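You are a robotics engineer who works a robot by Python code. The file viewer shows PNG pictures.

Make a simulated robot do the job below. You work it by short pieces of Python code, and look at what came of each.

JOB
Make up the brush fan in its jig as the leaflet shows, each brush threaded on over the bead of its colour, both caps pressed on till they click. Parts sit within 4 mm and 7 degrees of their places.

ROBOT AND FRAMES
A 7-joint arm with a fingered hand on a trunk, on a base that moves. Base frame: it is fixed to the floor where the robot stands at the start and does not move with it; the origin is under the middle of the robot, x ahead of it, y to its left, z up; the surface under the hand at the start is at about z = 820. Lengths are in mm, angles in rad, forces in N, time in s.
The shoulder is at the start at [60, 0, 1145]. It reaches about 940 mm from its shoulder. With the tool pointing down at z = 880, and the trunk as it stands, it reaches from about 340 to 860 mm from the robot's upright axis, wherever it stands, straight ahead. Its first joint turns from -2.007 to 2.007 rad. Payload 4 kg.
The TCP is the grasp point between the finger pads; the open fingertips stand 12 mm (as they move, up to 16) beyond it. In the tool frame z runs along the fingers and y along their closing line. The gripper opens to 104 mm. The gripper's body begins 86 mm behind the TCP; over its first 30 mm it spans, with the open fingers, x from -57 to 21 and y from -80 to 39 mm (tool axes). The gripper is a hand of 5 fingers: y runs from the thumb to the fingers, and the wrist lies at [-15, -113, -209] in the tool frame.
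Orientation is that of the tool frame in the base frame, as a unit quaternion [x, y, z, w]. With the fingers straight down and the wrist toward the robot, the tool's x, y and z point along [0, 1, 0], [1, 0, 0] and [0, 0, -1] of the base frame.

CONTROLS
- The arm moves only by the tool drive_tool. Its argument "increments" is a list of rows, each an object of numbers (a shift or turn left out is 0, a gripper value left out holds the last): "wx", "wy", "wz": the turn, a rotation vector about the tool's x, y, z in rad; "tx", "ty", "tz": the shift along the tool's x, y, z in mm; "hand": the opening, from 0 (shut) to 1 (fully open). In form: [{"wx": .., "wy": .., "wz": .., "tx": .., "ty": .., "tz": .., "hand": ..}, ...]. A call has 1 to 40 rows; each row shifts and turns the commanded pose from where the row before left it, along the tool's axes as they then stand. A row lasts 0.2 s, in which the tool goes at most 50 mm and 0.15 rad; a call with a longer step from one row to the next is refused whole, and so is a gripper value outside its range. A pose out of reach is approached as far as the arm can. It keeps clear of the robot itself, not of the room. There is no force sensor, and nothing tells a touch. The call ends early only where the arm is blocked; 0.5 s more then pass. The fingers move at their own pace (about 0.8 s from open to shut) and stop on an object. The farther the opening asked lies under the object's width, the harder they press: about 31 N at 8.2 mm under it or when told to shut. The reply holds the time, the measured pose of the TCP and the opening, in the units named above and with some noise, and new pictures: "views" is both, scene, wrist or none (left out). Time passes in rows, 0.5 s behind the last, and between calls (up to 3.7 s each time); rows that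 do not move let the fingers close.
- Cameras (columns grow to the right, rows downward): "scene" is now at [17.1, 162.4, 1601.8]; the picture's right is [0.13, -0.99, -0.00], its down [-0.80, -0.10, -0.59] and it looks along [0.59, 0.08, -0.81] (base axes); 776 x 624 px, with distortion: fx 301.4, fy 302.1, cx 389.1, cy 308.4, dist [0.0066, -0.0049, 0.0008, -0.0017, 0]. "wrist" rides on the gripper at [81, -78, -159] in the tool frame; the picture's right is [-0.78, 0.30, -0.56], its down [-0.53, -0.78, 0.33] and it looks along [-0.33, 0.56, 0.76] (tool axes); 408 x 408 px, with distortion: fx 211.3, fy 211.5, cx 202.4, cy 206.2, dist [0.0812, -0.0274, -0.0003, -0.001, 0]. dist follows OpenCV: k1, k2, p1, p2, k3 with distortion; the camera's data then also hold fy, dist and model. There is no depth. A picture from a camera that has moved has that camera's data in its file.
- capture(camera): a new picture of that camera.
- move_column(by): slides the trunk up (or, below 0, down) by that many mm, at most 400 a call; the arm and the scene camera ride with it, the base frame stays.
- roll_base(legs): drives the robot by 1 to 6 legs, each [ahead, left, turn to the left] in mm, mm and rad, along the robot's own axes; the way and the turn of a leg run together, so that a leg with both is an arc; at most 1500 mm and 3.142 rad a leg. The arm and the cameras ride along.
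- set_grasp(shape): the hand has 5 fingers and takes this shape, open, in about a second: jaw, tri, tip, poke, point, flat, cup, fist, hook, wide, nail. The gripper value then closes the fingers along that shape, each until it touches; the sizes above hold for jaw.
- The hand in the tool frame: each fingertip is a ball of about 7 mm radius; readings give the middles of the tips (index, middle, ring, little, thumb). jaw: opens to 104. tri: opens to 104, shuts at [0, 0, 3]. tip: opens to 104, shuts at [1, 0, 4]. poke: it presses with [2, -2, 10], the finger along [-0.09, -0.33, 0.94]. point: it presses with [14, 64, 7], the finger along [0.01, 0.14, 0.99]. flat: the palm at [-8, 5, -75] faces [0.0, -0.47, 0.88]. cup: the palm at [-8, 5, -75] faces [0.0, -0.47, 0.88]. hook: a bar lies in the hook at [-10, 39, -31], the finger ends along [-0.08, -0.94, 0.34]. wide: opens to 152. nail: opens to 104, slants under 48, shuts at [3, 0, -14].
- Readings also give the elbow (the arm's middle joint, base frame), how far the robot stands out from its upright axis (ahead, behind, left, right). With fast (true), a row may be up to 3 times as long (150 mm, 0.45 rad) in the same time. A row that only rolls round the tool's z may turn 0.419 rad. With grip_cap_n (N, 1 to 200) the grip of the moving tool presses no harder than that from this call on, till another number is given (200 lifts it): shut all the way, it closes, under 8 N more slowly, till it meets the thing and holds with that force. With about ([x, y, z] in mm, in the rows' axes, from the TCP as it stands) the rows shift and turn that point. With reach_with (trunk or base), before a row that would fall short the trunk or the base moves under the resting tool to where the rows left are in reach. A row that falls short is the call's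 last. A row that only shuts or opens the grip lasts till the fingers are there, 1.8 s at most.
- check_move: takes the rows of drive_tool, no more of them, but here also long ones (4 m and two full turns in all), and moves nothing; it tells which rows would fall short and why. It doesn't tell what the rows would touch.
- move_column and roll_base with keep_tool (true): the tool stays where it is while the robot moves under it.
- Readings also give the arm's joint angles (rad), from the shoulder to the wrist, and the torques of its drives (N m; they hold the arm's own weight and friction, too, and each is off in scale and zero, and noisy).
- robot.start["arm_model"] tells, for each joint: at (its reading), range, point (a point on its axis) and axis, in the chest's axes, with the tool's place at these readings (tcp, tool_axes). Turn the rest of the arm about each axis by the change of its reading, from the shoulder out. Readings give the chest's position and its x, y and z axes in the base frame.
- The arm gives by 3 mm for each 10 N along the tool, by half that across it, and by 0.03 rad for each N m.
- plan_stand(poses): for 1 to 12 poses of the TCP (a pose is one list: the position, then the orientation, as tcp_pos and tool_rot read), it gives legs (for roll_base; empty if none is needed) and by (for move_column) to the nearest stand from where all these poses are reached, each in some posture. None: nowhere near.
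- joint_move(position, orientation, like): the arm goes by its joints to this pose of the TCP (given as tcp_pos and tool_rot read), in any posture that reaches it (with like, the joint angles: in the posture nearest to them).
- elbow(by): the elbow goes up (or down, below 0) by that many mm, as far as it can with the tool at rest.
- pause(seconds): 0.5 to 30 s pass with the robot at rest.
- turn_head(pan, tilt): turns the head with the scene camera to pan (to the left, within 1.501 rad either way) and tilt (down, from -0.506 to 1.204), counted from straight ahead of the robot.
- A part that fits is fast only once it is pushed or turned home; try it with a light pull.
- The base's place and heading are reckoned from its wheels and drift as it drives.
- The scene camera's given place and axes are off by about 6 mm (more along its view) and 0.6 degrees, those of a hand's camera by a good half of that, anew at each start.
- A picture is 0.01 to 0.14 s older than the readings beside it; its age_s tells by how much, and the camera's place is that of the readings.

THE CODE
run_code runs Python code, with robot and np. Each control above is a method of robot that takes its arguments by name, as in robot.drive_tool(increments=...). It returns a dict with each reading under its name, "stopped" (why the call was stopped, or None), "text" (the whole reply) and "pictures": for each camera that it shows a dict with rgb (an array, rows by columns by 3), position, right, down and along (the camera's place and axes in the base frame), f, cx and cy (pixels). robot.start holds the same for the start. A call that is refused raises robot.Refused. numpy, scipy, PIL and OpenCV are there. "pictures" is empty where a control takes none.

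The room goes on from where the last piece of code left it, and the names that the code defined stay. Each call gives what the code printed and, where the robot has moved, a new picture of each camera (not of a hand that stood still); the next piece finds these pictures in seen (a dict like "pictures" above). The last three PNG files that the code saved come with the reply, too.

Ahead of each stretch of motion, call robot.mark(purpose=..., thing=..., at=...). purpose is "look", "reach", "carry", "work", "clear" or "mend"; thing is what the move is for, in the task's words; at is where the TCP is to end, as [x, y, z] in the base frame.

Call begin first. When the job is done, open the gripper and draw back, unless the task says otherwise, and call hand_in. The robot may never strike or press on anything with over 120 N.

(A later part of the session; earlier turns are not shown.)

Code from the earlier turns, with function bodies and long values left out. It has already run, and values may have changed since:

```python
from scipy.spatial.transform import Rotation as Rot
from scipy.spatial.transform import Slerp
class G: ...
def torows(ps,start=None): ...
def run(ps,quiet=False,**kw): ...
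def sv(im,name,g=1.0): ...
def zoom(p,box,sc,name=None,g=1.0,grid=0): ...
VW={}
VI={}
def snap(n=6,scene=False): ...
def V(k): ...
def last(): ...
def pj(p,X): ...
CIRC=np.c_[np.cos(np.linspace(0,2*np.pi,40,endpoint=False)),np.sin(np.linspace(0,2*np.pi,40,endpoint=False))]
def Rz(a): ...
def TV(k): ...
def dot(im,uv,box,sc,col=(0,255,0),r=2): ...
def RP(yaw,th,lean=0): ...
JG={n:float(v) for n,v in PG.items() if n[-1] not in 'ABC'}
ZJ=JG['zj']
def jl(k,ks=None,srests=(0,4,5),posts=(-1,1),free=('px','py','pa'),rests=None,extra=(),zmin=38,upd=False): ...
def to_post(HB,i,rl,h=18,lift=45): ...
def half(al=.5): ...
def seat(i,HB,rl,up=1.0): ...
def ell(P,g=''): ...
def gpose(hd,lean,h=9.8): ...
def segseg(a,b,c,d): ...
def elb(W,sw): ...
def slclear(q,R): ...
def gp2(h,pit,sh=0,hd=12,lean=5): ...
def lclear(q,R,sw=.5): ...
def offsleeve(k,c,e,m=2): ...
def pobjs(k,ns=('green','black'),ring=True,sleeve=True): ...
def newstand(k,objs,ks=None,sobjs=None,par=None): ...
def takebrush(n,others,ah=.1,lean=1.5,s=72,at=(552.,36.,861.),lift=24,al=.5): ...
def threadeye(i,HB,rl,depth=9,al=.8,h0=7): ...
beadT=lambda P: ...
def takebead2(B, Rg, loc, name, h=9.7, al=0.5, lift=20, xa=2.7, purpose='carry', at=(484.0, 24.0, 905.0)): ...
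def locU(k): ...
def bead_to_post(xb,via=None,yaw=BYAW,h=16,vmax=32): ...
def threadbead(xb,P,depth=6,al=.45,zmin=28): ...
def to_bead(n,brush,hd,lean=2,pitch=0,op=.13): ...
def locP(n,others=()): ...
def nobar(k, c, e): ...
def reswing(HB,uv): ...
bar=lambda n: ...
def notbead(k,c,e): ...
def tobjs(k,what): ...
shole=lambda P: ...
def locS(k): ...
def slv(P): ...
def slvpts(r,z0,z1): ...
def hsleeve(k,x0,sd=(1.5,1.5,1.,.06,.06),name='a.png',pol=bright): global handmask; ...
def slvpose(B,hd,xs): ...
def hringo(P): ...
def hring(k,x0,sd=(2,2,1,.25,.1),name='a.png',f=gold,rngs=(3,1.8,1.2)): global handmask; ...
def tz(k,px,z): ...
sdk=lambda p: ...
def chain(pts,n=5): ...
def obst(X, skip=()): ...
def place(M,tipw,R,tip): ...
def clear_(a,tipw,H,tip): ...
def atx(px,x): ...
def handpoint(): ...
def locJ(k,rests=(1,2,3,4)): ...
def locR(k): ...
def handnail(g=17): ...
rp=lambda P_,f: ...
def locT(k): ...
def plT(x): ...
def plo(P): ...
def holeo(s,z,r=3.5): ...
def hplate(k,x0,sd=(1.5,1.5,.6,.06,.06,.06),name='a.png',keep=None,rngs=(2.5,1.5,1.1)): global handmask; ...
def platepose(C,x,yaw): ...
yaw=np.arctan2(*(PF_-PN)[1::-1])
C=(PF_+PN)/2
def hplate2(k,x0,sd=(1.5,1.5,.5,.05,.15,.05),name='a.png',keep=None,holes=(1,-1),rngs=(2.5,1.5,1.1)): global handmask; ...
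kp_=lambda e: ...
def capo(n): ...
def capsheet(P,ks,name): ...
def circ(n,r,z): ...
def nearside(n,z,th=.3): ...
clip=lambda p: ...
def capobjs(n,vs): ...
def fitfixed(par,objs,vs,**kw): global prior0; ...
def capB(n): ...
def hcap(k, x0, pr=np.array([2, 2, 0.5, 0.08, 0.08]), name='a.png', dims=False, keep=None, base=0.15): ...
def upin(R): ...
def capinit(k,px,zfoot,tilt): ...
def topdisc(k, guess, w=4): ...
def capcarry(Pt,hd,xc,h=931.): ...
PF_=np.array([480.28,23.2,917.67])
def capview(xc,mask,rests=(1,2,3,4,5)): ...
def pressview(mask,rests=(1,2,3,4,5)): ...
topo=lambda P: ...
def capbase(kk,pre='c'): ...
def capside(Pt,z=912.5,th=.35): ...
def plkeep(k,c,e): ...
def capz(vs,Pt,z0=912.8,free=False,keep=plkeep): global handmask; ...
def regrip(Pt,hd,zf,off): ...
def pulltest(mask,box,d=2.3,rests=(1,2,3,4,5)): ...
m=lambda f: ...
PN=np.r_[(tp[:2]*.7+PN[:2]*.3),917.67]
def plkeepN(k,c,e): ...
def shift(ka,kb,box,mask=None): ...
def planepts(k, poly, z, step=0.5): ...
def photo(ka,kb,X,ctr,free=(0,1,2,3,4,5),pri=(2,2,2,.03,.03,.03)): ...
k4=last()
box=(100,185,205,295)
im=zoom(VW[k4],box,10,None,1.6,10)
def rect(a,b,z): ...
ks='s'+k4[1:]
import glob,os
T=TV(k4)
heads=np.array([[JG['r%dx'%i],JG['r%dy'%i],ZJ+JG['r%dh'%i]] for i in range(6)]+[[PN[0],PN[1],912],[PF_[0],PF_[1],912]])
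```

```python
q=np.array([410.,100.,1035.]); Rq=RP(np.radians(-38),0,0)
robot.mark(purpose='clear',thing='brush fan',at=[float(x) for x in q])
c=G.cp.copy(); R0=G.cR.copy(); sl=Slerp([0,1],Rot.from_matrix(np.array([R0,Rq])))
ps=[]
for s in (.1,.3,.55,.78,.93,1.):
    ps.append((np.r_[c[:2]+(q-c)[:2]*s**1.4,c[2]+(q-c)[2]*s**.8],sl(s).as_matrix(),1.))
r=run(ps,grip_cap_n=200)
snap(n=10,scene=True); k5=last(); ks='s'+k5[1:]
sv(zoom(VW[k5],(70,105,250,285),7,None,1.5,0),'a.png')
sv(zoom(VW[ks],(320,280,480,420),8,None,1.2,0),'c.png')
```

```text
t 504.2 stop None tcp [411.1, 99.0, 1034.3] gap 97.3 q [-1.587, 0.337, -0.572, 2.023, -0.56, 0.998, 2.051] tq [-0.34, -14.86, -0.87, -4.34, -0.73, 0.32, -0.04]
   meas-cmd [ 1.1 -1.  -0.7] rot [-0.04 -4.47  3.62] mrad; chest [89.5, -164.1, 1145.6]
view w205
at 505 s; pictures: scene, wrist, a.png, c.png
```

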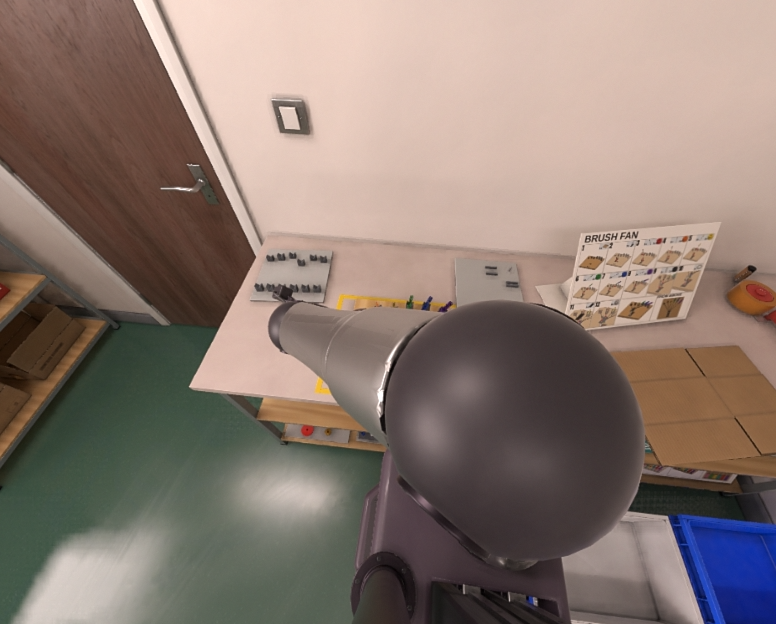

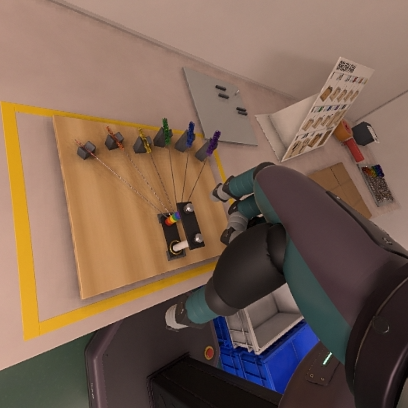

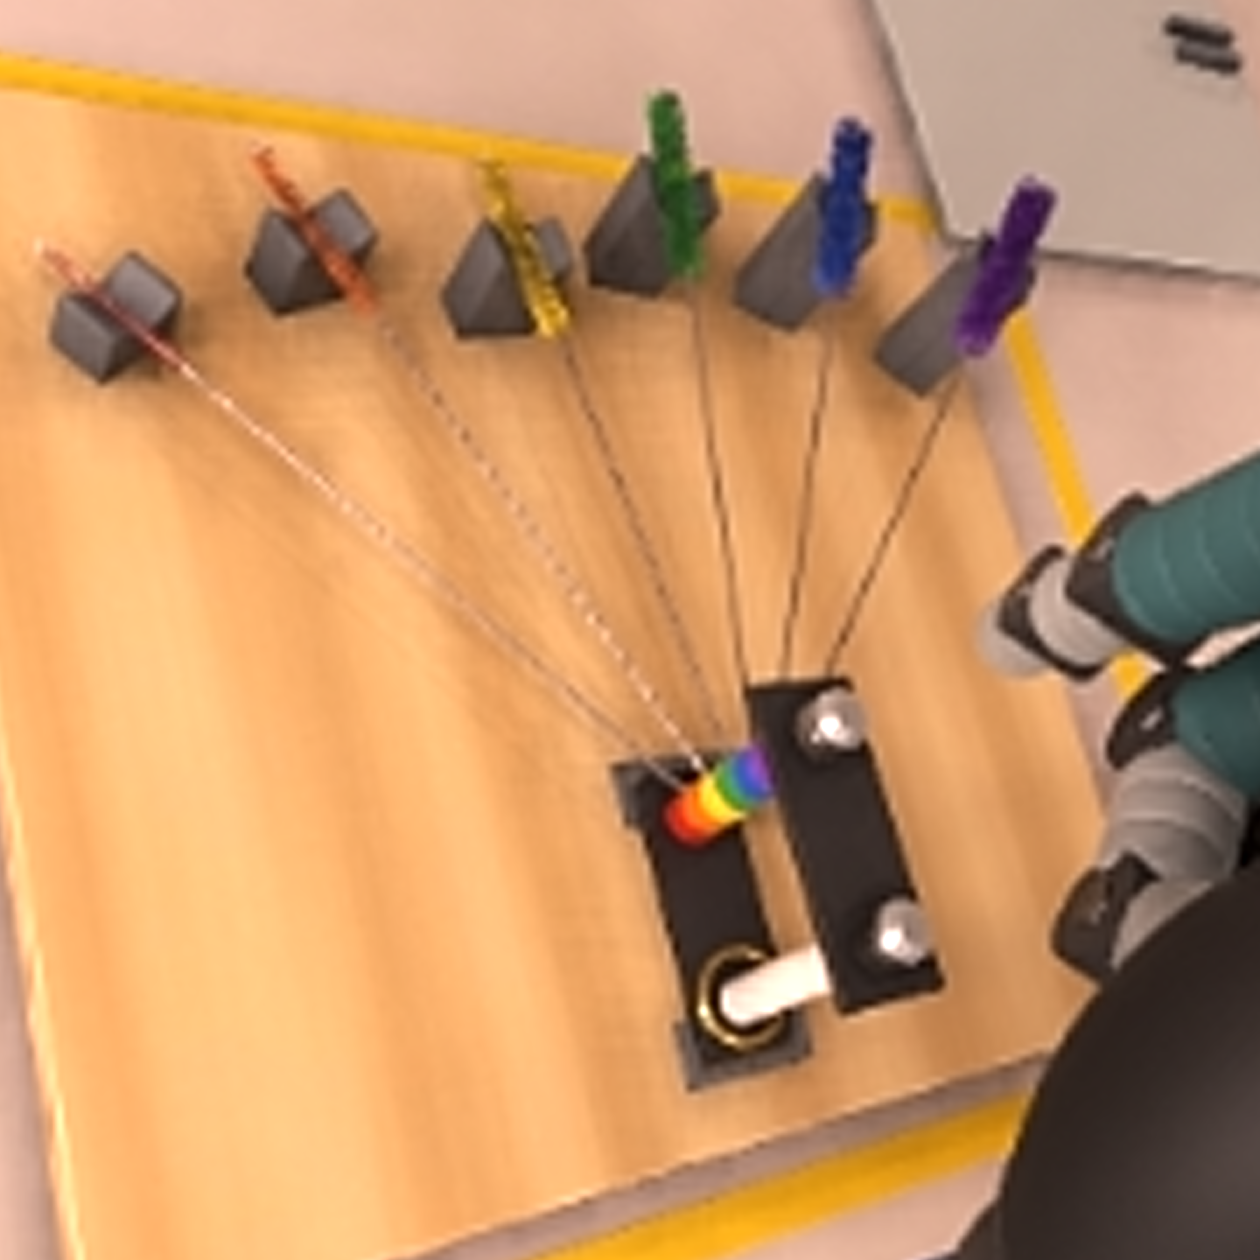

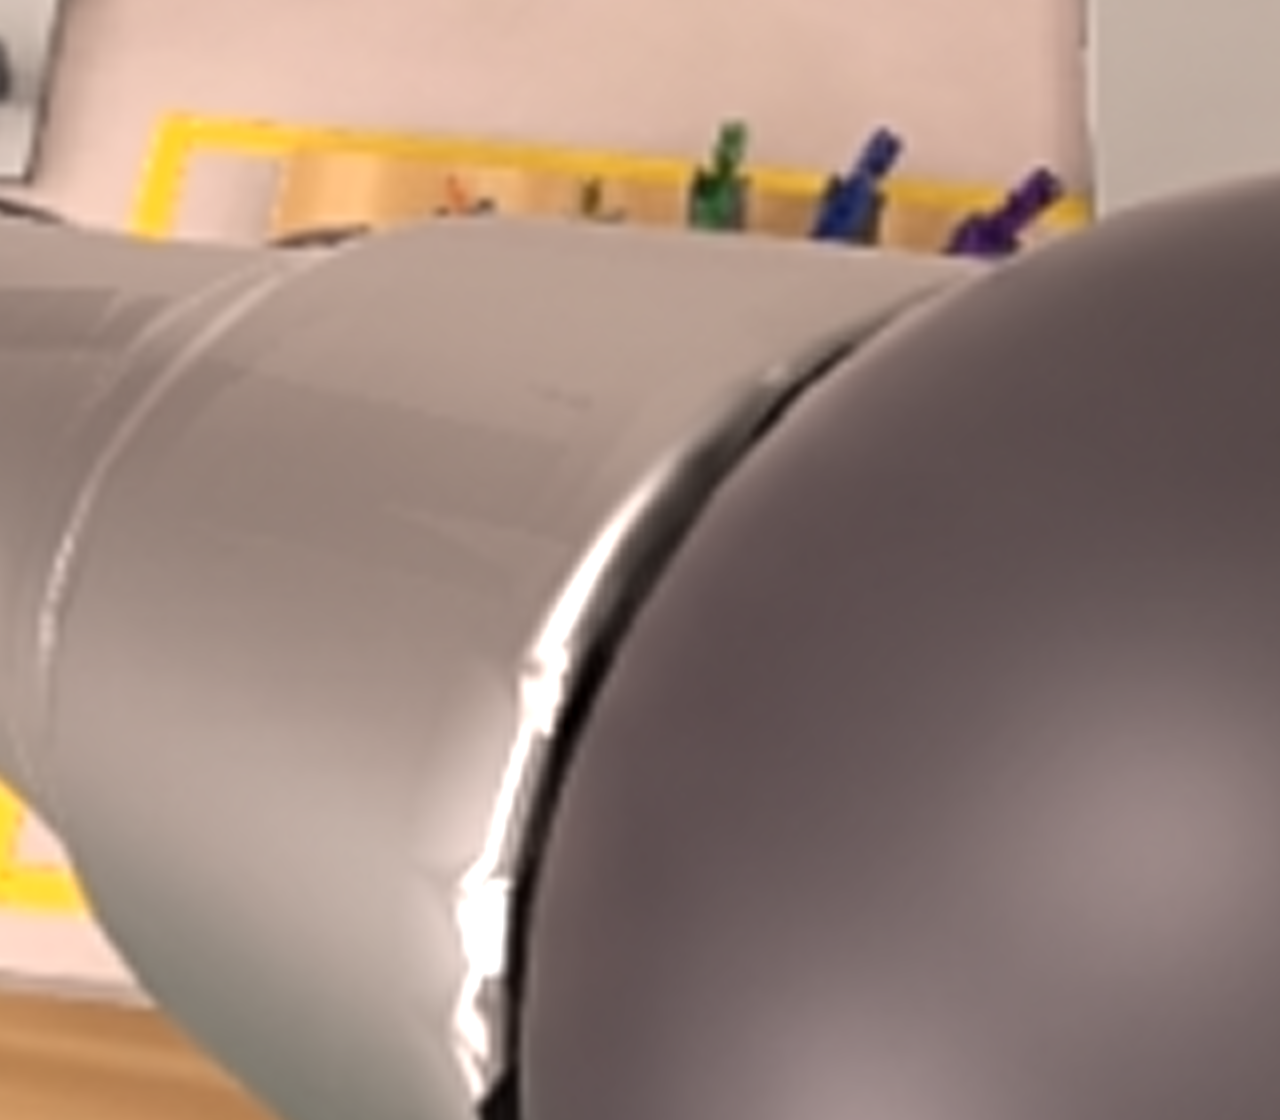

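Request:
hand_in()

```text
Handed in.
```

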